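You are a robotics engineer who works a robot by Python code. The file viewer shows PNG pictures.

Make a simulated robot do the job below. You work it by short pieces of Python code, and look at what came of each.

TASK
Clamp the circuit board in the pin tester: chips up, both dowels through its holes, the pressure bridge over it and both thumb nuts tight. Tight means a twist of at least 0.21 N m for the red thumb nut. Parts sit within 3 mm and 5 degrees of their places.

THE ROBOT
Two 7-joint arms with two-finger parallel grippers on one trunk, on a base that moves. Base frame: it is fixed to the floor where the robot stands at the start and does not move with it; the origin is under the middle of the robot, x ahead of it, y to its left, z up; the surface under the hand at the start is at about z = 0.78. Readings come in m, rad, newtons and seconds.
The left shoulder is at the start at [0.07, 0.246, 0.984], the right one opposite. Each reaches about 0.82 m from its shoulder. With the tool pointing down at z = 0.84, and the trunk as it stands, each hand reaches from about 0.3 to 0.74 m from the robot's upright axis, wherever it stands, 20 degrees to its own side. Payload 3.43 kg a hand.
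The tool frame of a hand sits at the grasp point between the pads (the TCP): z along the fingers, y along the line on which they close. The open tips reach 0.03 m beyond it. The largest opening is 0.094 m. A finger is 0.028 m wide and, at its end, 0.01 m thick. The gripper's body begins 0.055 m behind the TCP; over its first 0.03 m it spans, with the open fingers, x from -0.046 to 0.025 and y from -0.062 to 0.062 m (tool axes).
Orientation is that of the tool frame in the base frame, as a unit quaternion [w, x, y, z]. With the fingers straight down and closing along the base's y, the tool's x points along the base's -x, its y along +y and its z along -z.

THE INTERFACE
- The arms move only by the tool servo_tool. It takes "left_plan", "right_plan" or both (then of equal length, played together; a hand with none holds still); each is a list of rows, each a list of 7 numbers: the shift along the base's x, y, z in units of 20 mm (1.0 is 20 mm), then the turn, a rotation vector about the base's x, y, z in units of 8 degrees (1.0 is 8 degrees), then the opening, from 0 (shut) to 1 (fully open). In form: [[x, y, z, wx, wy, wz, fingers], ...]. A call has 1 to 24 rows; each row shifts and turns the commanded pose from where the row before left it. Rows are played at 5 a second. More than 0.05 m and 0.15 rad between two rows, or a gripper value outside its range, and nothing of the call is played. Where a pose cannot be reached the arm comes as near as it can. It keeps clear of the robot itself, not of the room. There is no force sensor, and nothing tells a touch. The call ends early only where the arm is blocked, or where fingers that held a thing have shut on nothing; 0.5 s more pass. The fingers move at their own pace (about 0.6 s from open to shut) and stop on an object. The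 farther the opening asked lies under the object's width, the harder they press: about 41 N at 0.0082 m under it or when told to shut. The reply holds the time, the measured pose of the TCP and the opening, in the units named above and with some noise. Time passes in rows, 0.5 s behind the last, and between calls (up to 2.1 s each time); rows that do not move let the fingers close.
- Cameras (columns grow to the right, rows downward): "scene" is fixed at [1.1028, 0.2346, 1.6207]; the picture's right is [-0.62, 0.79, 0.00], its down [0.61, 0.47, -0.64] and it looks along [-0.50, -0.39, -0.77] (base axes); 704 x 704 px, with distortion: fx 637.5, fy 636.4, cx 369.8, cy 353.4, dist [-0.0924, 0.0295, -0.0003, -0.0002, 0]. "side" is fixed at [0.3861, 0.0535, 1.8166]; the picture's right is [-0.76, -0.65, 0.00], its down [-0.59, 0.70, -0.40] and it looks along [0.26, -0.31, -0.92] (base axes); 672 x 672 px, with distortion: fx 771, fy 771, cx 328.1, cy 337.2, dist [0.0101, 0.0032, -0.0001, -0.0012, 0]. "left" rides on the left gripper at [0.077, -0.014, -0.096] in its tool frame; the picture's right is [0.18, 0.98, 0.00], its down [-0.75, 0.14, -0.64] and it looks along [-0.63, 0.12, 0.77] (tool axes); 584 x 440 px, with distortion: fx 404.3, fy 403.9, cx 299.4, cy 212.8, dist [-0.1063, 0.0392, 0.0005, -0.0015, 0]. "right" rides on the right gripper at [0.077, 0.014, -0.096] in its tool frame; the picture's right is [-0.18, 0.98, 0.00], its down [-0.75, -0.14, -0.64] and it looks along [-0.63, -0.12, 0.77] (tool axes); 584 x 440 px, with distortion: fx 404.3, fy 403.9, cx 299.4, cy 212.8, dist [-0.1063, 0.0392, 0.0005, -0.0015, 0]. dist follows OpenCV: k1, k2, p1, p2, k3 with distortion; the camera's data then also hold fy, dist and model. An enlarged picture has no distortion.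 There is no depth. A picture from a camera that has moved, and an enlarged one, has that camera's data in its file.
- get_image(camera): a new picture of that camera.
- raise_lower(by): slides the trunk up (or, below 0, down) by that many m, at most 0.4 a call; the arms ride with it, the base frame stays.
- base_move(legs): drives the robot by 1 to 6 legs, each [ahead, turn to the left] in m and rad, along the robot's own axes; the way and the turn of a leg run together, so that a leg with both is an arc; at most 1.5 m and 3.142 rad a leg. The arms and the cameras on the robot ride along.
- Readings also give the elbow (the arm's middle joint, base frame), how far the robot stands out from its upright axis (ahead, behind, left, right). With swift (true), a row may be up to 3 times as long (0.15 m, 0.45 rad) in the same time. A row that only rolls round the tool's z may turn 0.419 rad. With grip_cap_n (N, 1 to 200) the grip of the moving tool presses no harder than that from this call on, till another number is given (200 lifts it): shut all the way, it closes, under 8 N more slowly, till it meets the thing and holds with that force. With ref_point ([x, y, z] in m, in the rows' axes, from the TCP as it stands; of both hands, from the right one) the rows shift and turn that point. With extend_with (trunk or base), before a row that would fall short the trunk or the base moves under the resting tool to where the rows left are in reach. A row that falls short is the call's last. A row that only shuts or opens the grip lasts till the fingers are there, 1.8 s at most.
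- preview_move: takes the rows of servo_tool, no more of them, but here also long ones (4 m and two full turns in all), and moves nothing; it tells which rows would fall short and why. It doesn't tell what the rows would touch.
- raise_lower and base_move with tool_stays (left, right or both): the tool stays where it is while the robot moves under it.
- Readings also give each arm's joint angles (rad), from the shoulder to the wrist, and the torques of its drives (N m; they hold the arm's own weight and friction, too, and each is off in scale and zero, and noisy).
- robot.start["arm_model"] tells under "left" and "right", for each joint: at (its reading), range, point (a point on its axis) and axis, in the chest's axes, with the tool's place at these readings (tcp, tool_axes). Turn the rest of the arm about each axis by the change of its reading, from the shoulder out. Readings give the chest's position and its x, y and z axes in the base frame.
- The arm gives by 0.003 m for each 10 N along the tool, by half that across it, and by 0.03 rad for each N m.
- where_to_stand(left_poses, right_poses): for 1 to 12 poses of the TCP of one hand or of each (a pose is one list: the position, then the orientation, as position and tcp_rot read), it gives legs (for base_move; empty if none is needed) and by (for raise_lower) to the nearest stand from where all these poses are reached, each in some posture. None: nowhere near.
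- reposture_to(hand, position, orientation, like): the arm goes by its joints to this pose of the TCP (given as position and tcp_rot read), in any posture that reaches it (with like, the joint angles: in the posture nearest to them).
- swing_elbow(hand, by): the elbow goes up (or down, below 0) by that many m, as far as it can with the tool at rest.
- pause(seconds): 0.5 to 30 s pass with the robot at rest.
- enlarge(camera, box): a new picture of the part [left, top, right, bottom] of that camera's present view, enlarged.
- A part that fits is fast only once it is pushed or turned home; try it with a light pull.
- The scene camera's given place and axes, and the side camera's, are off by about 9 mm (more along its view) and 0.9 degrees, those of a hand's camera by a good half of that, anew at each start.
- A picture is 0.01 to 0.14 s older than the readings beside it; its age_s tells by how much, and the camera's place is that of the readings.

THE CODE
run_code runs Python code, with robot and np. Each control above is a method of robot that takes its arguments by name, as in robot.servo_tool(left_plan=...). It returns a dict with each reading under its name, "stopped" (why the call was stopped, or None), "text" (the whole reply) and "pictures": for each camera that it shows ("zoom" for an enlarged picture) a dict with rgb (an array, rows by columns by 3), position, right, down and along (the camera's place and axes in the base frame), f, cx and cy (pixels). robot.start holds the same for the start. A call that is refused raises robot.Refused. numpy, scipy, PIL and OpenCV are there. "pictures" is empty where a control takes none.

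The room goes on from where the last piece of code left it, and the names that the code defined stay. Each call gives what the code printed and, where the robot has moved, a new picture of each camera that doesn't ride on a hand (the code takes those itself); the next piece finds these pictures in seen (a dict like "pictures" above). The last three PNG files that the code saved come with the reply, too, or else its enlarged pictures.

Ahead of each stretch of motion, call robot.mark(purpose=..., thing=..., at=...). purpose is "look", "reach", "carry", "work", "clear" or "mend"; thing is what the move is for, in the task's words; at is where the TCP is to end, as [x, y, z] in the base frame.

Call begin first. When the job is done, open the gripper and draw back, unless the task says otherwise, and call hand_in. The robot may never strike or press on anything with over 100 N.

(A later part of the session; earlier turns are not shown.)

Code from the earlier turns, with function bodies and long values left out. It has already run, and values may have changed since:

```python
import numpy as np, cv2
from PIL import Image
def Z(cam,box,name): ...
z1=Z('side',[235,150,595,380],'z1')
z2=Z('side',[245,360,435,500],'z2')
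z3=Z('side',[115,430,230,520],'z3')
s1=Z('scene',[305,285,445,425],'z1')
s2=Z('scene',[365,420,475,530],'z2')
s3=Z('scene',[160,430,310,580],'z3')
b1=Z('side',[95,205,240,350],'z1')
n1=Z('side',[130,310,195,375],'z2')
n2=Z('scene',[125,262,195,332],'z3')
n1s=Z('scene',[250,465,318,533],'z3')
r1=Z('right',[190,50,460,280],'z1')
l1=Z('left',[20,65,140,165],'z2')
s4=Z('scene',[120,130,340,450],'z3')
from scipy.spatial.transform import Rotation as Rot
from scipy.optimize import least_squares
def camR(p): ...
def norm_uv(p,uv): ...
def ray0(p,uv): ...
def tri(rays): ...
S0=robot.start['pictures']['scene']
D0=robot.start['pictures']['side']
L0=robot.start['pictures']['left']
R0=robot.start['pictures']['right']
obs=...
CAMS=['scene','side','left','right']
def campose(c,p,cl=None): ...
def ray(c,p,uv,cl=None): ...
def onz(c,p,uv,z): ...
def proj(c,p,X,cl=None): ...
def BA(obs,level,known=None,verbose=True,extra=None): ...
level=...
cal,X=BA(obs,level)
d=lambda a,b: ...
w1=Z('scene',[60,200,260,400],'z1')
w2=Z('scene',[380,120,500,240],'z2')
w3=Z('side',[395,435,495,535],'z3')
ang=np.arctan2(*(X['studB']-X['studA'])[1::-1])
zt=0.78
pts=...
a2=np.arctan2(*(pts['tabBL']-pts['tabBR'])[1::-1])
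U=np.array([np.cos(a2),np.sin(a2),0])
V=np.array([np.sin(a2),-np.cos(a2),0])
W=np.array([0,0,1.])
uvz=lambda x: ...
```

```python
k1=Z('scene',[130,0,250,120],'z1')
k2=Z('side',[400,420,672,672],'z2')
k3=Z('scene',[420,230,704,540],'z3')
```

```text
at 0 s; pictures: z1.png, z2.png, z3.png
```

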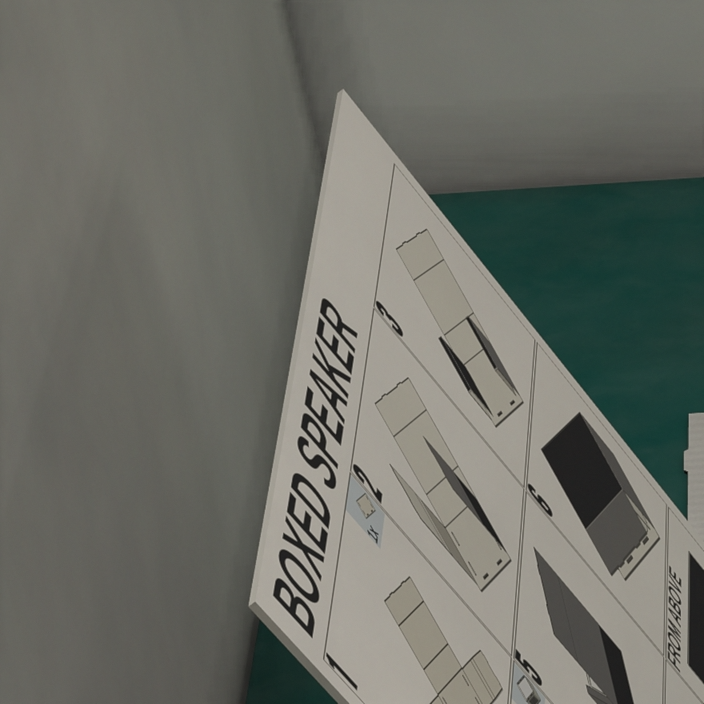

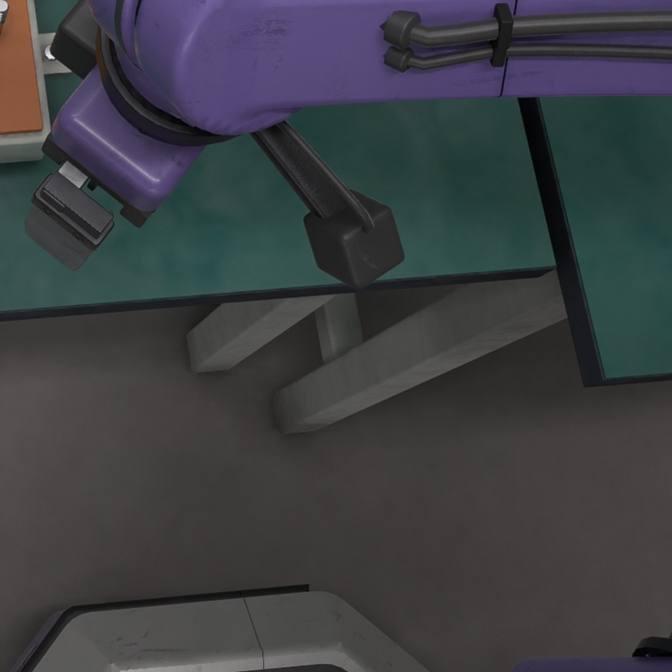

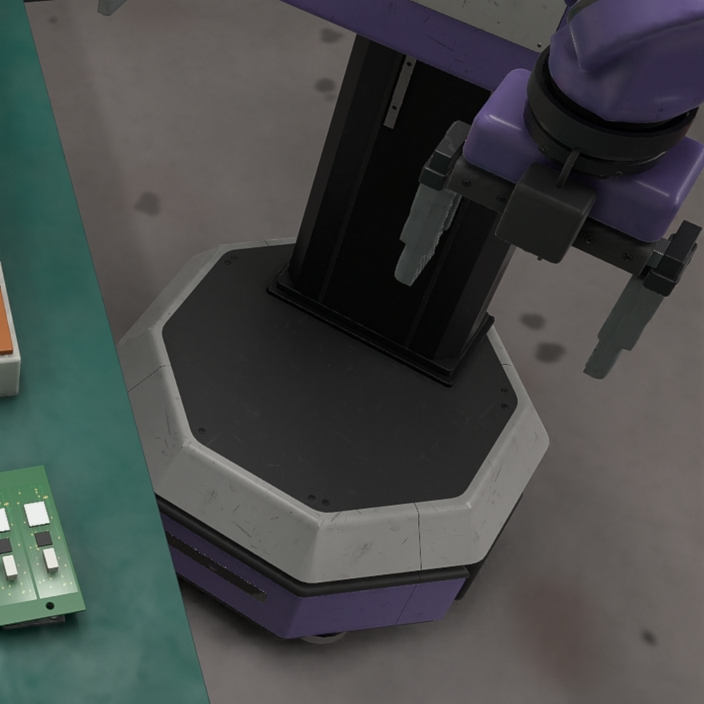

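```python
k4=Z('scene',[370,0,610,240],'z1')
k5=Z('side',[400,300,672,572],'z2')
k6=Z('scene',[440,0,704,300],'z3')
```

```text
at 0 s; pictures: z1.png, z2.png, z3.png
```

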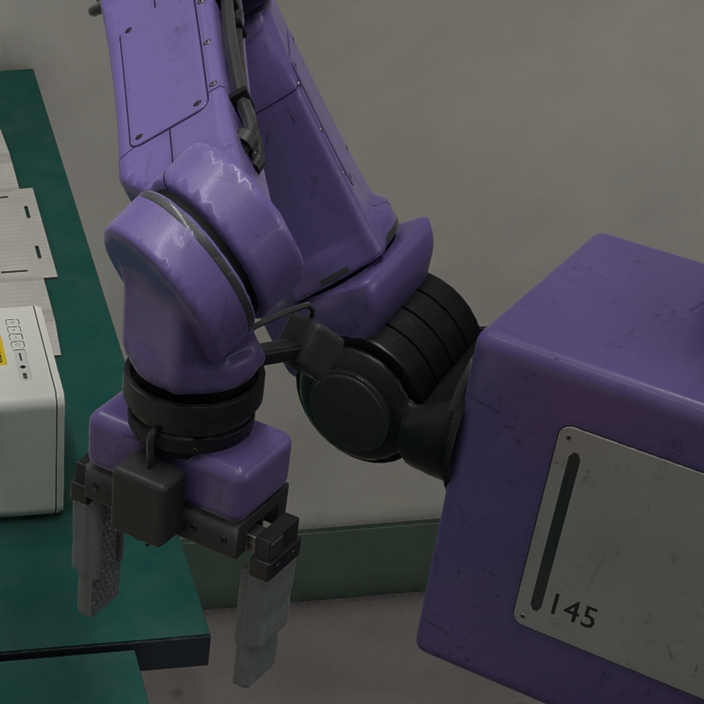

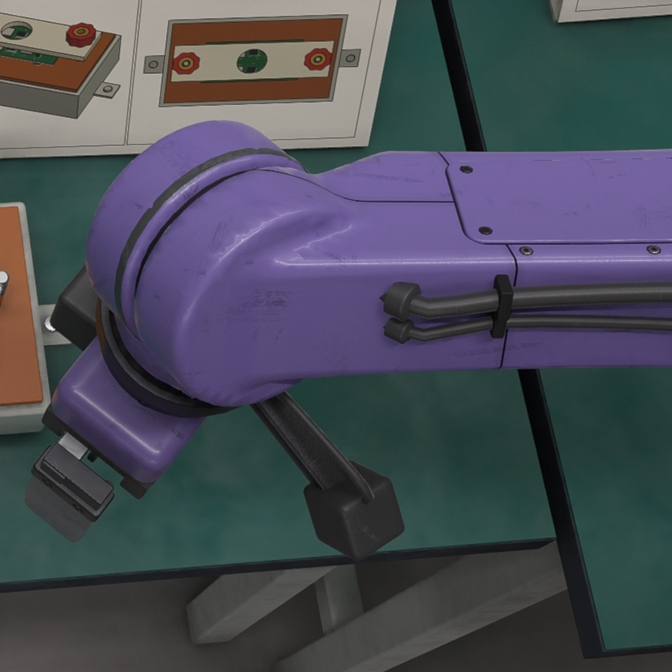

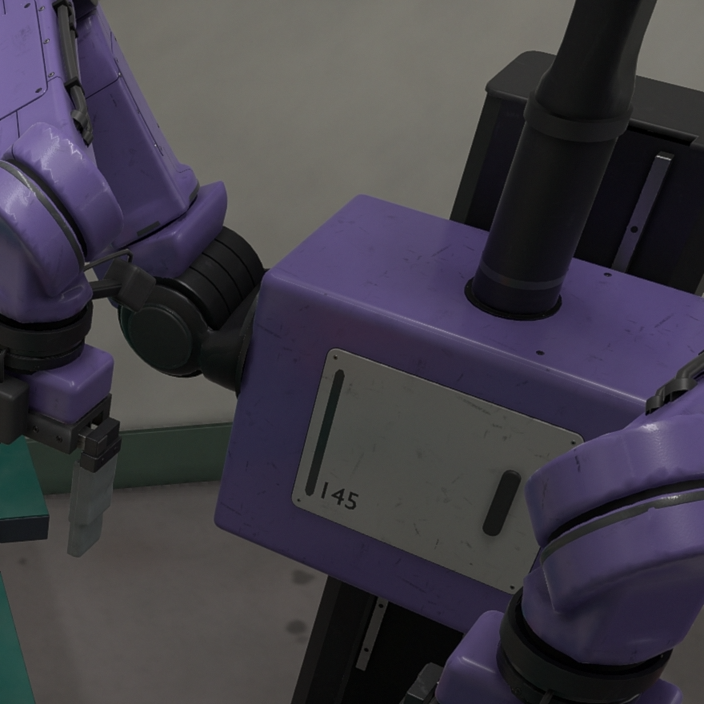

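```python
def onplane(c,p,uv,n,dd):
    o,d=ray(c,p,uv); return o+d*(dd-o@n)/(d@n)
def T(*o): return tri([ray(*a) for a in o])
print('cam housing',T(('side',k5,(355,512)),('scene',k4,(312,342))), robot.start['right_position'])
for n,uv in dict(legR1=(194,372),legR2=(226,371),legR3=(187,333),legN1=(280,433),legN2=(312,432),legN3=(273,395)).items(): print(n,uvz(onz('side',k2,uv,0)),onz('side',k2,uv,0))
for n,uv in dict(legL1=(194,587),legL2=(180,587),legL3=(195,570)).items(): print(n,uvz(onz('side',D0,uv,0)),onz('side',D0,uv,0))
print('tab2 corner',uvz(onz('side',k2,(602,378),.78)),onz('side',k2,(602,378),.78))
print('tab3 corner',uvz(onz('scene',S0,(449,579),.78)))
print('far wall floor',uvz(onz('scene',k4,(400,592),0)),uvz(onz('scene',k4,(210,607),0)))
print('tab2 far edge',uvz(onz('scene',k1,(440,194),.78)),uvz(onz('scene',k1,(700,178),.78)))
for uw in (-1.05,-1.1,-1.15,-1.2,-1.25):
    print('corner',uw,uvz(onplane('scene',k1,(285,10),U,uw)),uvz(onplane('scene',k1,(320,150),U,uw)))
# base
for z in (0.2,0.25,0.3):
    print(z,[onz('scene',k3,uv,z)[:2] for uv in [(300,593),(465,573),(550,441),(320,513),(192,437),(162,332),(466,497),(518,403),(267,290),(451,384)]])
    print('   ',[onz('side',k2,uv,z)[:2] for uv in [(68,607),(308,586),(328,592)]])
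ex=np.array([1.,0,0]);ey=np.array([0,1.,0])
for y in(-0.15,-0.165,-0.177):
    print('chest',[onplane('scene',k6,uv,ey,y) for uv in [(265,274),(215,523),(360,194)]])
print('speaker',uvz(onz('scene',S0,(391,170),.78)),uvz(onz('scene',S0,(363,173),.78)))
print('card2',uvz(onz('side',D0,(626,308),.78)),uvz(onz('side',D0,(597,201),.78)))
# nut sizes
def wid(c,p,a,b,z): return np.linalg.norm(onz(c,p,a,z)-onz(c,p,b,z))
print('nut1',wid('scene',n1s,(225,333),(456,325),.7977),wid('side',n1,(206,332),(438,330),.7977),wid('side',n1,(334,226),(309,438),.7977),'brass',wid('scene',n1s,(275.5,331),(405.5,326),.7977),'hole',wid('scene',n1s,(309.5,330),(371.5,327),.7977))
print('nut2',wid('scene',n2,(254,355),(427,314),.7977),'brass',wid('scene',n2,(292,340),(389,328),.7977))
print('stud',wid('scene',s1,(347,385),(373,385),.874),'dowel',wid('scene',s1,(409,375),(423,375),.842),'bhole',wid('side',z3,(104.5,398),(130.5,397),.7997),'ghole',wid('side',b1,(88,351),(118,349),.798),wid('scene',s3,(208.5,550),(241.5,546),.798))
```

```text
cam housing (array([ 0.3211, -0.1714,  1.1408]), [np.float64(0.00011400351267221582), np.float64(0.00011400351267211816)]) [0.4124, -0.1889, 1.025]
legR1 [-0.0598  0.4371  0.    ] [ 0.2634 -0.3539  0.    ]
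legR2 [-0.0895  0.4356  0.    ] [ 0.2411 -0.3737  0.    ]
legR3 [-0.0588  0.4725  0.    ] [ 0.2889 -0.3786  0.    ]
legN1 [-0.1297  0.3772  0.    ] [ 0.1715 -0.3601  0.    ]
legN2 [-0.1591  0.3757  0.    ] [ 0.1494 -0.3796  0.    ]
legN3 [-0.1292  0.4109  0.    ] [ 0.1954 -0.3838  0.    ]
legL1 [0.5893 0.4316 0.    ] [0.7229 0.1045 0.    ]
legL2 [0.6206 0.4342 0.    ] [0.7471 0.1246 0.    ]
legL3 [0.5867 0.4684 0.    ] [0.7468 0.0764 0.    ]
tab2 corner [-0.1154  0.3277  0.78  ] [ 0.1471 -0.3148  0.78  ]
tab3 corner [0.6524 0.4703 0.78  ]
far wall floor [-1.1712 -0.2332  0.    ] [-1.1725  0.0567  0.    ]
tab2 far edge [-1.1557  0.8859  0.78  ] [-1.1564  0.7378  0.78  ]
corner -1.05 [-1.05    0.9319  0.9176] [-1.05    0.9301  0.8481]
corner -1.1 [-1.1     0.94    0.9001] [-1.1     0.9383  0.8288]
corner -1.15 [-1.15    0.9482  0.8826] [-1.15    0.9464  0.8096]
corner -1.2 [-1.2     0.9563  0.8651] [-1.2     0.9545  0.7904]
corner -1.25 [-1.25    0.9645  0.8476] [-1.25    0.9626  0.7711]
0.2 [array([0.2645, 0.1097]), array([0.1305, 0.2449]), array([-0.098 ,  0.2536]), array([0.1588, 0.0802]), array([ 0.1568, -0.0912]), array([ 0.0401, -0.2037]), array([0.0365, 0.2054]), array([-0.1282,  0.2014]), array([-0.1033, -0.1305]), array([-0.1057,  0.1242])]
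    [array([ 0.2489, -0.0988]), array([ 0.1122, -0.2326]), array([ 0.0976, -0.2391])]
0.25 [array([0.2941, 0.1141]), array([0.1647, 0.2445]), array([-0.0557,  0.2529]), array([0.192 , 0.0856]), array([ 0.1901, -0.0798]), array([ 0.0776, -0.1883]), array([0.0741, 0.2064]), array([-0.0848,  0.2025]), array([-0.0608, -0.1177]), array([-0.0631,  0.1281])]
    [array([ 0.253, -0.094]), array([ 0.1206, -0.2238]), array([ 0.1064, -0.23  ])]
0.3 [array([0.3236, 0.1185]), array([0.199 , 0.2441]), array([-0.0133,  0.2522]), array([0.2253, 0.091 ]), array([ 0.2235, -0.0683]), array([ 0.115 , -0.1729]), array([0.1117, 0.2074]), array([-0.0414,  0.2036]), array([-0.0183, -0.1048]), array([-0.0205,  0.1319])]
    [array([ 0.2572, -0.0893]), array([ 0.1289, -0.2149]), array([ 0.1152, -0.221 ])]
chest [array([ 0.1491, -0.15  ,  1.0775]), array([ 0.1449, -0.15  ,  0.8456]), array([-0.0134, -0.15  ,  1.0748])]
chest [array([ 0.1118, -0.165 ,  1.0564]), array([ 0.1074, -0.165 ,  0.8154]), array([-0.057 , -0.165 ,  1.0536])]
chest [array([ 0.082 , -0.177 ,  1.0395]), array([ 0.0775, -0.177 ,  0.7912]), array([-0.0919, -0.177 ,  1.0366])]
speaker [-0.2973  0.4133  0.78  ] [-0.2938  0.4786  0.78  ]
card2 [-0.1793  0.6938  0.78  ] [-0.1776  0.8843  0.78  ]
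nut1 0.03232436607014873 0.032294311905291605 0.03217445499525689 brass 0.018188123033421988 hole 0.008670014111172396
nut2 0.03227683941363835 brass 0.017971734593637607
stud 0.007856723493787342 dowel 0.004422247837422661 bhole 0.005888171811342858 ghole 0.009593844053399771 0.009616416661013014
at 0 s; pictures: none, as the robot has not moved
```

```python
AM=robot.start['arm_model']
def fk(hand,q,cp=np.zeros(3),cR=np.eye(3)):
    m=AM[hand]; P=np.array(m['point']+[m['tcp']],float); A=np.array(m['axis'],float); R=np.array(m['tool_axes'],float).T
    for i in range(7):
        a=A[i]/np.linalg.norm(A[i]); t=q[i]-m['at'][i]
        K=np.array([[0,-a[2],a[1]],[a[2],0,-a[0]],[-a[1],a[0],0]]); M=np.eye(3)+np.sin(t)*K+(1-np.cos(t))*K@K
        P[i+1:]=(P[i+1:]-P[i])@M.T+P[i]; A[i+1:]=A[i+1:]@M.T; R=M@R
    return P@cR.T+cp, cR@R, A@cR.T
def Rz(a): return Rot.from_rotvec([0,0,a]).as_matrix()
def q2R(q): return Rot.from_quat([q[1],q[2],q[3],q[0]]).as_matrix()
def R2q(R):
    q=Rot.from_matrix(R).as_quat(); return [float(q[3]),float(q[0]),float(q[1]),float(q[2])]
def toolR(az,tilt=0):
    "az: azimuth (deg, base) of the tool's x (camera side); tilt: body leans to the camera side"
    a=np.radians(az);t=np.radians(tilt); h=np.array([np.cos(a),np.sin(a),0])
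    z=-np.cos(t)*W-np.sin(t)*h; x=np.cos(t)*h-np.sin(t)*W
    return np.c_[x,np.cross(z,x),z]
def ik(hand,p,R,q0,cp,cR,wreg=0.002,extra=None):
    rg=np.array(AM[hand]['range']); q0=np.clip(q0,rg[:,0]+1e-3,rg[:,1]-1e-3)
    def f(q):
        P,Rt,_=fk(hand,q,cp,cR)
        r=np.r_[(P[7]-p)*3,Rot.from_matrix(Rt@R.T).as_rotvec(),wreg*(q-q0)]
        return np.r_[r,extra(P)] if extra else r
    s=least_squares(f,q0,bounds=(rg[:,0],rg[:,1]))
    return s.x,np.linalg.norm(s.fun[:6])
cTL,cTR,cBL=X['cardTL'],X['cardTR'],X['cardBL']
def dcard(p):
    e1=cTR-cTL;e2=cBL-cTL; p=np.atleast_2d(p)
    a=np.clip((p-cTL)@e1/(e1@e1),0,1);b=np.clip((p-cTL)@e2/(e2@e2),0,1)
    return np.linalg.norm(p-(cTL+a[:,None]*e1+b[:,None]*e2),axis=1)
VW=0.951
def spheres(hand,P,R,op=0.05):
    out={}
    ln=lambda a,b,n:np.linspace(a,b,n)
    out['upper']=(ln(P[1],P[3],8),0.06); out['fore']=(ln(P[3],P[5],14),0.047); out['wrist']=(P[5][None],0.06)
    out['ring']=(ln(P[7]-R[:,2]*0.115,P[5],4),0.045)
    sy=1 if hand=='right' else -1
    out['cam']=((P[7]+R@np.array([.091,.0175*sy,-.116]))[None],0.025)
    b=[[x,y,z] for x in(-.025,.025) for y in(-.05,.05) for z in(-.055,-.105)]+[[-.046,y,z] for y in(-.018,.018) for z in(-.055,-.1)]
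    out['body']=(P[7]+np.array(b)@R.T,0.0)
    b=[[x,s*(op/2+t),z] for x in(-.014,.014) for s in(-1,1) for z,t in((.03,.01),(-.06,.018))]
    out['fing']=(P[7]+np.array(b)@R.T,0.0)
    return out
def clear(hand,P,R,op=0.05):
    s=spheres(hand,P,R,op)
    c={k:(dcard(p).min()-r) for k,(p,r) in s.items()}; w={k:(VW-(p@V).max()-r) for k,(p,r) in s.items()}
    kc=min(c,key=c.get);kw=min(w,key=w.get)
    return kc,round(float(c[kc]),3),kw,round(float(w[kw]),3)
# lobes of nut 2 and nut 1
def lobes(c,p,cen,uvs,z=.7977):
    C=onz(c,p,cen,z); a=[np.degrees(np.arctan2(*(onz(c,p,uv,z)-C)[1::-1])) for uv in uvs]
    return np.round(a,1),np.degrees(np.angle(np.mean(np.exp(8j*np.radians(a)))))/8
print('nut2 lobes',lobes('scene',n2,(340.5,334),[(254,355),(287,389),(355,391),(413,358),(427,315),(392,280),(328,279),(269,310)]))
print('nut1 lobes',lobes('side',n1,(322,331),[(206,332),(229,407),(309,438),(397,408),(438,330),(413,256),(334,226),(249,255)]))
print('-V azimuth',np.degrees(np.arctan2(-V[1],-V[0])))
N2=pts['nut2'].copy()
qR=np.array(robot.start['right_joint angles']);qL=np.array(robot.start['left_joint angles'])
for dd,hd in((0.25,0),(0.3,0),(0.35,0),(0.4,0)):
  for cz in (1.15,1.25):
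    for az in(134.4+45,134.4-45):
        R=toolR(az,14); p=N2+np.array([0,0,-.007])-R[:,2]*0.023
        q,e=ik('right',p,R,qR,np.array([dd,0,cz]),Rz(hd)); P,Rt,_=fk('right',q,np.array([dd,0,cz]),Rz(hd))
        print(dd,cz,round(az),round(e,4),np.round(q,2),'elbow',uvz(P[3]),clear('right',P,Rt))
```

```text
nut2 lobes (array([ -32.5,   12.3,   59.1,  104.1,  145.5, -167.1, -121.8,  -76.2]), np.float64(12.946887282373348))
nut1 lobes (array([  40.5,   83.8,  128.4,  174.3, -139.5,  -95.9,  -51.3,   -6.1]), np.float64(-5.724856380772683))
-V azimuth 134.44241393241305
0.25 1.15 179 0.0 [ 2.42  1.73  0.41  1.54 -1.34 -1.18  0.22] elbow [-0.147   0.6038  1.1065] ('fore', -0.04, 'body', 0.01)
0.25 1.15 89 0.0 [ 2.22  0.63 -0.35  1.53 -0.46 -0.54  1.53] elbow [0.0711 0.6665 1.2657] ('fore', -0.005, 'body', 0.01)
0.25 1.25 179 0.0046 [ 2.97  2.08 -0.    1.33 -1.63 -1.22  0.11] elbow [-0.1176  0.5834  1.1057] ('fore', -0.039, 'body', 0.012)
0.25 1.25 89 0.0 [ 1.83  0.64 -0.2   1.31 -0.36 -0.41  1.44] elbow [0.094  0.6866 1.2815] ('fore', 0.001, 'body', 0.01)
0.3 1.15 179 0.0 [ 2.27  1.98  0.68  1.69 -1.45 -1.34  0.23] elbow [-0.1422  0.5883  1.07  ] ('fore', -0.042, 'body', 0.01)
0.3 1.15 89 0.0 [ 2.29  0.58 -0.5   1.7  -0.37 -0.37  1.36] elbow [0.1096 0.6921 1.285 ] ('fore', 0.002, 'body', 0.01)
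0.3 1.25 179 0.0 [ 2.5   1.65 -0.05  1.48 -1.34 -0.73  0.05] elbow [-0.1039  0.647   1.2125] ('fore', -0.016, 'body', 0.01)
0.3 1.25 89 0.0 [ 1.91  0.63 -0.33  1.49 -0.28 -0.24  1.29] elbow [0.1278 0.7194 1.299 ] ('fore', 0.009, 'body', 0.01)
0.35 1.15 179 0.0 [ 2.17  2.17  0.83  1.81 -1.48 -1.42  0.19] elbow [-0.1257  0.5745  1.0516] ('fore', -0.041, 'body', 0.01)
0.35 1.15 89 0.0 [ 2.35  0.57 -0.62  1.85 -0.31 -0.23  1.19] elbow [0.1385 0.72   1.2984] ('fore', 0.009, 'body', 0.01)
0.35 1.25 179 0.0 [ 2.12  1.93  0.47  1.6  -1.52 -0.9   0.06] elbow [-0.11    0.6234  1.181 ] ('fore', -0.028, 'body', 0.01)
0.35 1.25 89 0.0 [ 2.35  1.43 -0.09  1.64 -1.64 -0.86  2.18] elbow [-0.04    0.7079  1.2555] ('fore', 0.004, 'body', 0.01)
0.4 1.15 179 0.0 [ 2.1   2.34  0.93  1.9  -1.49 -1.47  0.12] elbow [-0.101   0.5605  1.0412] ('fore', -0.038, 'body', 0.01)
0.4 1.15 89 0.0 [ 2.42  0.59 -0.73  1.97 -0.3  -0.11  1.04] elbow [0.1575 0.7491 1.3082] ('fore', 0.016, 'body', 0.01)
0.4 1.25 179 0.0 [ 2.01  2.12  0.62  1.69 -1.58 -0.95 -0.01] elbow [-0.0969  0.6089  1.1708] ('fore', -0.034, 'body', 0.01)
0.4 1.25 89 0.0 [ 2.6   1.29 -0.54  1.76 -1.73 -0.63  2.26] elbow [0.0055 0.7454 1.2944] ('fore', 0.015, 'body', 0.01)
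at 0 s; pictures: none, as the robot has not moved
```

```python
def chest(st): return np.array(st['chest position'],float),np.array(st['chest axes'],float).T
def overlay(c,p,hand,st,name,op=None):
    cp,cR=chest(st); P,R,_=fk(hand,np.array(st[hand+'_joint angles']),cp,cR)
    im=p['rgb'].copy(); o,Rc=campose(c,p)
    for k,(pp,r) in spheres(hand,P,R,op or st[hand+'_opening']).items():
        for x in pp:
            dz=(x-o)@Rc[:,2]
            if dz<.05: continue
            uv=proj(c,p,x); cv2.circle(im,tuple(int(round(a)) for a in uv),max(2,int(r*p['f']/dz)),(255,255,0) if r else (255,0,0),1)
    Image.fromarray(im).save(name+'.png')
overlay('side',k5,'right',robot.start,'z1');overlay('scene',k4,'right',robot.start,'z2');overlay('scene',w2,'right',robot.start,'z3')
print('rib top',uvz(onplane('scene',s4,(303,462),U,0.285)))
for dd in (0.36,0.40):
  for tilt in (16,20):
    R=toolR(80.4,tilt); p=np.array([N2[0],N2[1],0.7875+.005])-R[:,2]*0.025; cp=np.array([dd,0,1.25])
    q=np.array([2.6,1.29,-.54,1.76,-1.73,-.63,2.26])
    for eu in (-0.08,-0.04,0,0.04,0.08,0.12,0.16):
        q,e=ik('right',p,R,q,cp,np.eye(3),extra=lambda P:[0.2*(P[3]@U-eu)]); P,Rt,_=fk('right',q,cp,np.eye(3))
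        print(dd,tilt,round(e,4),np.round(q,2),'elbow',uvz(P[3]),clear('right',P,Rt))
```

```text
rib top [0.285  0.7842 0.8976]
0.36 16 0.0 [ 2.97  1.55 -0.6   1.67 -1.7  -1.06  2.37] elbow [-0.0526  0.6992  1.235 ] ('fore', -0.001, 'body', 0.008)
0.36 16 0.0 [ 2.46  1.47 -0.16  1.67 -1.67 -0.98  2.38] elbow [-0.0409  0.7091  1.2496] ('fore', 0.004, 'body', 0.008)
0.36 16 0.0 [ 2.29  1.26 -0.16  1.67 -1.59 -0.76  2.4 ] elbow [-0.0003  0.7326  1.2834] ('fore', 0.013, 'body', 0.008)
0.36 16 0.0 [ 2.2   1.09 -0.22  1.67 -1.52 -0.59  2.4 ] elbow [0.0398 0.7469 1.303 ] ('fore', 0.017, 'body', 0.008)
0.36 16 0.0 [ 2.13  0.93 -0.28  1.67 -1.42 -0.42  2.36] elbow [0.0798 0.7555 1.3137] ('fore', 0.02, 'body', 0.008)
0.36 16 0.0 [ 2.06  0.79 -0.35  1.67 -1.26 -0.27  2.26] elbow [0.1197 0.7596 1.3173] ('fore', 0.021, 'body', 0.008)
0.36 16 0.0001 [ 1.98  0.65 -0.41  1.67 -0.82 -0.14  1.89] elbow [0.1583 0.7596 1.3147] ('fore', 0.02, 'body', 0.008)
0.36 20 0.0 [ 2.5   1.85  0.08  1.69 -1.88 -1.38  2.4 ] elbow [-0.0768  0.6606  1.171 ] ('fore', -0.028, 'body', 0.011)
0.36 20 0.0001 [ 2.77  1.59 -0.39  1.69 -1.79 -1.15  2.48] elbow [-0.0539  0.6972  1.2252] ('fore', -0.01, 'body', 0.011)
0.36 20 0.0001 [ 2.97  1.58 -0.59  1.69 -1.79 -1.15  2.48] elbow [-0.0532  0.6979  1.2263] ('fore', -0.009, 'body', 0.011)
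0.36 20 0.0001 [ 2.97  1.58 -0.59  1.69 -1.79 -1.15  2.48] elbow [-0.0532  0.698   1.2264] ('fore', -0.009, 'body', 0.011)
0.36 20 0.0002 [ 2.97  1.58 -0.59  1.69 -1.79 -1.15  2.48] elbow [-0.0532  0.698   1.2264] ('fore', -0.009, 'body', 0.011)
0.36 20 0.0002 [ 2.97  1.58 -0.59  1.69 -1.79 -1.15  2.48] elbow [-0.0532  0.698   1.2264] ('fore', -0.009, 'body', 0.011)
0.36 20 0.0003 [ 2.97  1.58 -0.59  1.69 -1.79 -1.15  2.48] elbow [-0.0532  0.698   1.2264] ('fore', -0.009, 'body', 0.011)
0.4 16 0.0002 [ 2.97  1.41 -0.77  1.77 -1.74 -0.87  2.42] elbow [-0.0211  0.7291  1.272 ] ('fore', 0.011, 'body', 0.008)
0.4 16 0.0001 [ 2.97  1.41 -0.77  1.77 -1.74 -0.87  2.42] elbow [-0.0211  0.7291  1.2721] ('fore', 0.011, 'body', 0.008)
0.4 16 0.0 [ 2.64  1.32 -0.53  1.77 -1.72 -0.76  2.45] elbow [-0.0006  0.7425  1.2878] ('fore', 0.015, 'body', 0.008)
0.4 16 0.0 [ 2.39  1.16 -0.41  1.77 -1.69 -0.58  2.49] elbow [0.0397 0.7619 1.3084] ('fore', 0.021, 'body', 0.008)
0.4 16 0.0 [ 2.25  1.01 -0.4   1.77 -1.67 -0.42  2.53] elbow [0.0798 0.7748 1.3199] ('fore', 0.024, 'body', 0.008)
0.4 16 0.0 [ 2.15  0.87 -0.43  1.77 -1.66 -0.27  2.57] elbow [0.1199 0.7829 1.3243] ('fore', 0.026, 'body', 0.008)
0.4 16 0.0 [ 2.05  0.73 -0.46  1.77 -1.69 -0.12  2.65] elbow [0.1598 0.7867 1.3225] ('fore', 0.026, 'body', 0.008)
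0.4 20 0.0002 [ 2.97  1.44 -0.75  1.79 -1.84 -0.96  2.55] elbow [-0.0222  0.7288  1.2646] ('fore', 0.003, 'body', 0.011)
0.4 20 0.0001 [ 2.97  1.44 -0.75  1.79 -1.84 -0.96  2.55] elbow [-0.0222  0.7288  1.2647] ('fore', 0.003, 'body', 0.011)
0.4 20 0.0 [ 2.6   1.34 -0.47  1.79 -1.82 -0.86  2.59] elbow [-0.0006  0.7433  1.282 ] ('fore', 0.007, 'body', 0.011)
0.4 20 0.0 [ 2.36  1.17 -0.36  1.79 -1.81 -0.68  2.65] elbow [0.0397 0.7629 1.3037] ('fore', 0.013, 'body', 0.011)
0.4 20 0.0 [ 2.23  1.02 -0.36  1.79 -1.81 -0.53  2.72] elbow [0.0798 0.7758 1.3162] ('fore', 0.017, 'body', 0.011)
0.4 20 0.0 [ 2.14  0.87 -0.39  1.79 -1.84 -0.38  2.81] elbow [0.1198 0.7836 1.3217] ('fore', 0.018, 'body', 0.011)
0.4 20 0.0 [ 2.05  0.74 -0.43  1.79 -1.93 -0.24  2.96] elbow [0.1598 0.787  1.3212] ('fore', 0.018, 'body', 0.011)
at 0 s; pictures: z1.png, z2.png, z3.png
```

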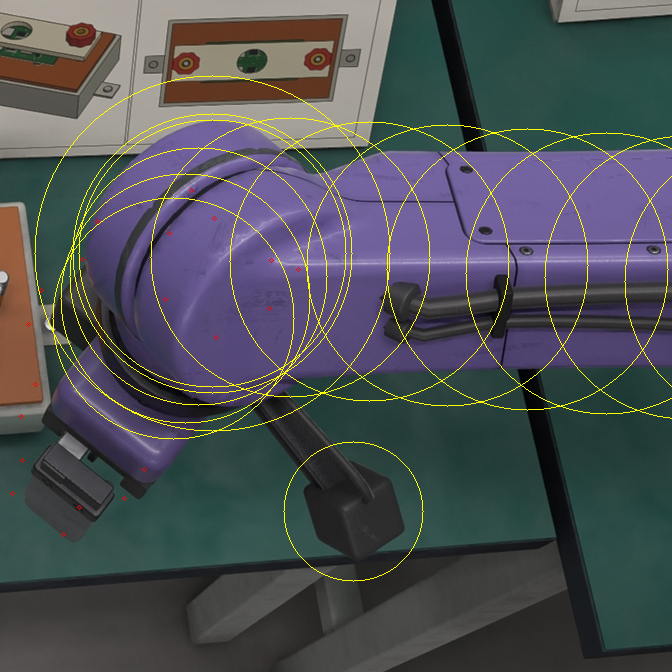

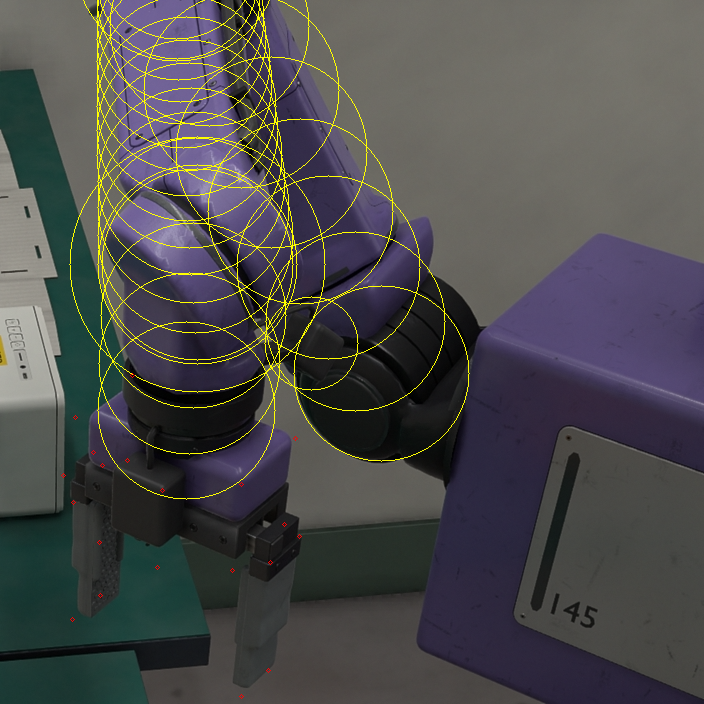

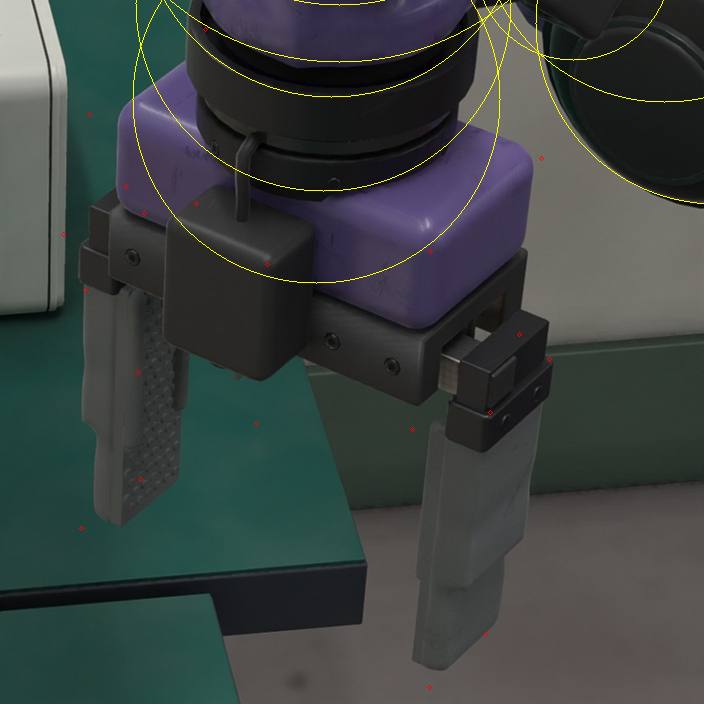

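```python
r=robot.preview_move(right_plan=[[5,-5,0,0,0,-10,0.6]])
print(r)
for dd in (0.33,0.36,0.39):
  for cz in (1.12,1.18,1.24):
    R=toolR(80.4,17); p=np.array([N2[0],N2[1],0.7875+.005])-R[:,2]*0.025; cp=np.array([dd,0,cz])
    for eu in (0.0,0.08):
        q,e=ik('right',p,R,np.array([2.4,1.0,-.3,1.76,-1.5,-.63,2.26]),cp,np.eye(3),extra=lambda P:[0.2*(P[3]@U-eu)]); P,Rt,_=fk('right',q,cp,np.eye(3))
        print(dd,cz,round(e,4),np.round(q,2),'elbow',uvz(P[3]),clear('right',P,Rt))
tp=np.array(robot.start['right_position']);tR=q2R(robot.start['right_tcp_rot'])
for n,a,b in [('car+x+y',(487,378),(152,343)),('car-x+y',(549,322),(307,467)),('car-x in',(521,310),(342,420)),('car+x in',(461,366),(189,296)),('screw1',(507,420),(161,406)),('screw2',(537,393),(244,472)),('railbot',(421,405),(146,236))]:
    x,e=T(('scene',w2,a),('side',w3,b)); print(n,(x-tp)@tR*1000,np.round(e[0]*1000,2))
f1=Z('right',[60,100,220,260],'z1');f2=Z('right',[410,60,570,220],'z2');f3=Z('scene',[574,280,704,410],'z3')
```

```text
{'stopped': None, 'text': 'every row is in reach', 'every row is in reach': '', 'pictures': {}}
0.33 1.12 0.0 [ 2.77  0.95 -0.5   1.84 -1.21 -0.84  2.23] elbow [0.0001 0.6869 1.2562] ('fore', -0.001, 'body', 0.009)
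0.33 1.12 0.0 [ 2.54  0.68 -0.53  1.84 -0.9  -0.53  1.98] elbow [0.0794 0.6938 1.2842] ('fore', 0.002, 'body', 0.009)
0.33 1.18 0.0 [ 2.53  1.08 -0.34  1.75 -1.37 -0.8   2.33] elbow [0.0001 0.7086 1.2699] ('fore', 0.005, 'body', 0.009)
0.33 1.18 0.0 [ 2.34  0.78 -0.41  1.75 -1.1  -0.48  2.15] elbow [0.0796 0.7197 1.2982] ('fore', 0.009, 'body', 0.009)
0.33 1.24 0.0 [ 2.18  1.19 -0.04  1.62 -1.5  -0.79  2.39] elbow [0.0002 0.7215 1.277 ] ('fore', 0.008, 'body', 0.009)
0.33 1.24 0.0 [ 2.09  0.86 -0.24  1.62 -1.25 -0.45  2.28] elbow [0.0798 0.7373 1.3061] ('fore', 0.013, 'body', 0.009)
0.36 1.12 0.0 [ 2.92  0.97 -0.65  1.93 -1.3  -0.83  2.26] elbow [0.0003 0.6934 1.2607] ('fore', 0.001, 'body', 0.009)
0.36 1.12 0.0 [ 2.64  0.71 -0.62  1.93 -1.05 -0.51  2.06] elbow [0.0797 0.7059 1.2911] ('fore', 0.005, 'body', 0.009)
0.36 1.18 0.0 [ 2.71  1.11 -0.51  1.83 -1.46 -0.79  2.37] elbow [0.0003 0.7171 1.2747] ('fore', 0.007, 'body', 0.009)
0.36 1.18 0.0 [ 2.43  0.82 -0.5   1.83 -1.28 -0.46  2.25] elbow [0.0798 0.7341 1.3047] ('fore', 0.012, 'body', 0.009)
0.36 1.24 0.0 [ 2.36  1.24 -0.22  1.7  -1.6  -0.78  2.43] elbow [0.0002 0.7316 1.2819] ('fore', 0.011, 'body', 0.009)
0.36 1.24 0.0 [ 2.17  0.92 -0.31  1.7  -1.45 -0.45  2.41] elbow [0.0799 0.7534 1.3123] ('fore', 0.017, 'body', 0.009)
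0.39 1.12 0.0002 [ 2.97  0.91 -0.77  2.   -1.35 -0.73  2.25] elbow [0.0225 0.7041 1.2761] ('fore', 0.004, 'body', 0.009)
0.39 1.12 0.0 [ 2.74  0.74 -0.72  2.   -1.2  -0.5   2.13] elbow [0.0799 0.7164 1.2966] ('fore', 0.008, 'body', 0.009)
0.39 1.18 0.0 [ 2.9   1.13 -0.71  1.91 -1.56 -0.79  2.39] elbow [0.0006 0.7236 1.2782] ('fore', 0.009, 'body', 0.009)
0.39 1.18 0.0 [ 2.53  0.86 -0.6   1.91 -1.45 -0.46  2.36] elbow [0.0799 0.747  1.3099] ('fore', 0.016, 'body', 0.009)
0.39 1.24 0.0 [ 2.6   1.28 -0.47  1.78 -1.7  -0.78  2.47] elbow [0.0004 0.7396 1.2856] ('fore', 0.013, 'body', 0.009)
0.39 1.24 0.0 [ 2.27  0.98 -0.4   1.78 -1.63 -0.44  2.53] elbow [0.0799 0.768  1.317 ] ('fore', 0.021, 'body', 0.009)
car+x+y [ -7.853   60.2309 -63.5327] 0.32
car-x+y [ 19.6542  60.807  -65.0495] 0.14
car-x in [ 19.5569  52.5045 -65.3078] 0.01
car+x in [ -7.7071  52.0082 -63.7617] 0.19
screw1 [ -1.8791  63.6132 -49.4826] 0.11
screw2 [ 12.9864  63.3613 -48.992 ] 0.05
railbot [-18.0452  47.372  -56.3693] 0.52
at 0 s; pictures: scene, side, z1.png, z2.png, z3.png
```

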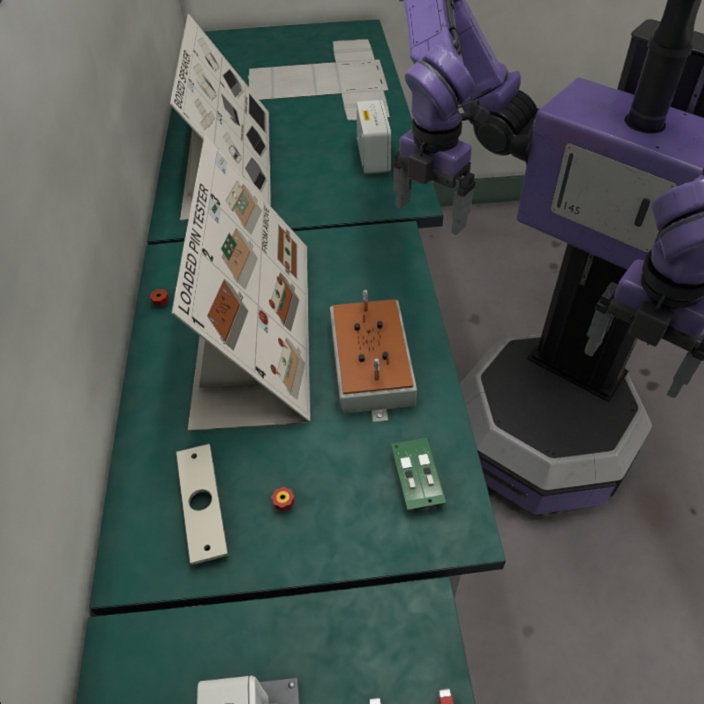

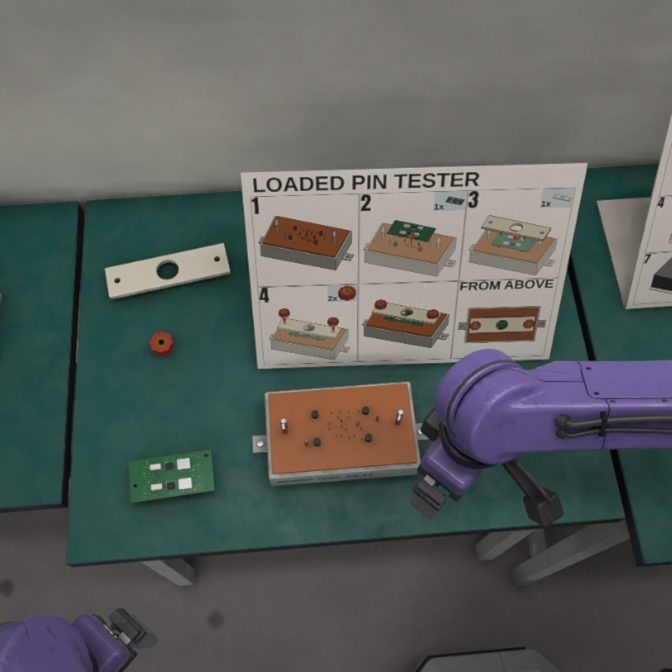

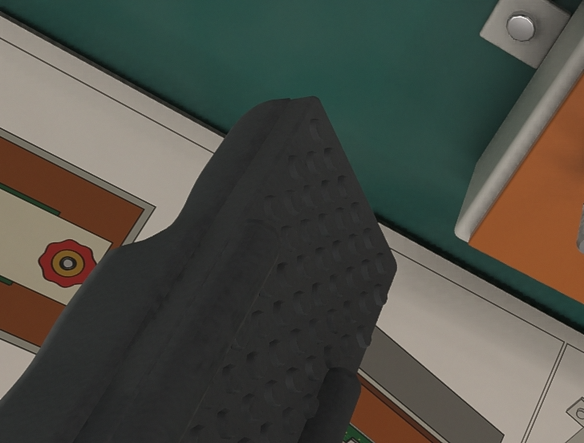

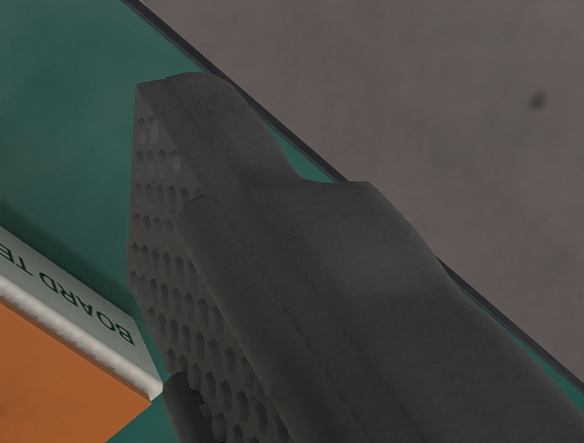

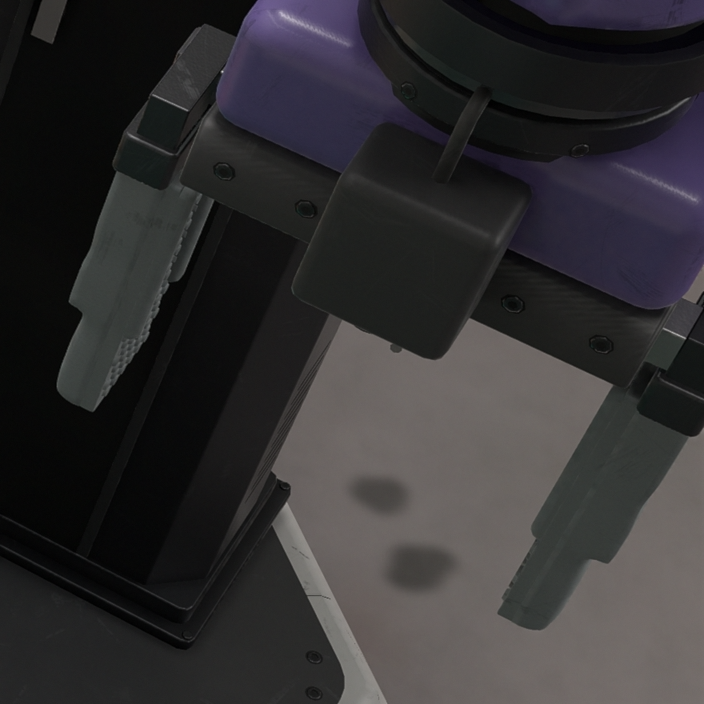

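```python
f4=Z('left',[100,60,260,220],'z1');f5=Z('left',[390,120,550,280],'z2');f6=Z('side',[80,585,167,672],'z3')
r=robot.enlarge(camera='left',box=[0,0,584,440]);print({k:v for k,v in r.items() if k!='pictures'})
r=robot.get_image(camera='left');print({k:v for k,v in r.items() if k!='pictures'}); print(r['pictures']['left']['position'])
for h in('left','right'):
    st=robot.start; cp,cR=chest(st); P,R,_=fk(h,np.array(st[h+'_joint angles']),cp,cR); print(h,P[7],st[h+'_position'],st[h+'_tcp_rot'],st[h+'_joint angles'])
    p=st['pictures'][h]; Rt=q2R(st[h+'_tcp_rot']); print((p['position']-np.array(st[h+'_position']))@Rt, (Rt.T@camR(p)).T)
```

```text
{'stopped': None, 'text': '0.93 times; it has an f, cx and cy of its own', '0.93 times; it has an f, cx and cy of its own': ''}
{'stopped': None, 'text': 'taken', 'taken': ''}
[0.4633 0.1751 1.1546]
left [0.5425 0.1902 1.058 ] [0.5419, 0.1899, 1.0586] [0.0, 0.0, 1.0, 0.0] [2.742, -0.003, 0.164, 1.237, 0.513, -1.824, 0.731]
[ 0.0786 -0.0148 -0.096 ] [[ 0.1852  0.9827 -0.0005]
 [-0.7533  0.1417 -0.6422]
 [-0.631   0.1193  0.7665]]
right [ 0.4128 -0.1888  1.0244] [0.4124, -0.1889, 1.025] [0.0, 0.0, 1.0, 0.0] [2.96, 0.559, 0.6, 1.885, -0.028, -1.745, 1.211]
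[ 0.0768  0.0139 -0.0954] [[-0.1837  0.983  -0.0005]
 [-0.7527 -0.1409 -0.6431]
 [-0.6322 -0.1178  0.7658]]
at 0 s; pictures: z1.png, z2.png, z3.png
```

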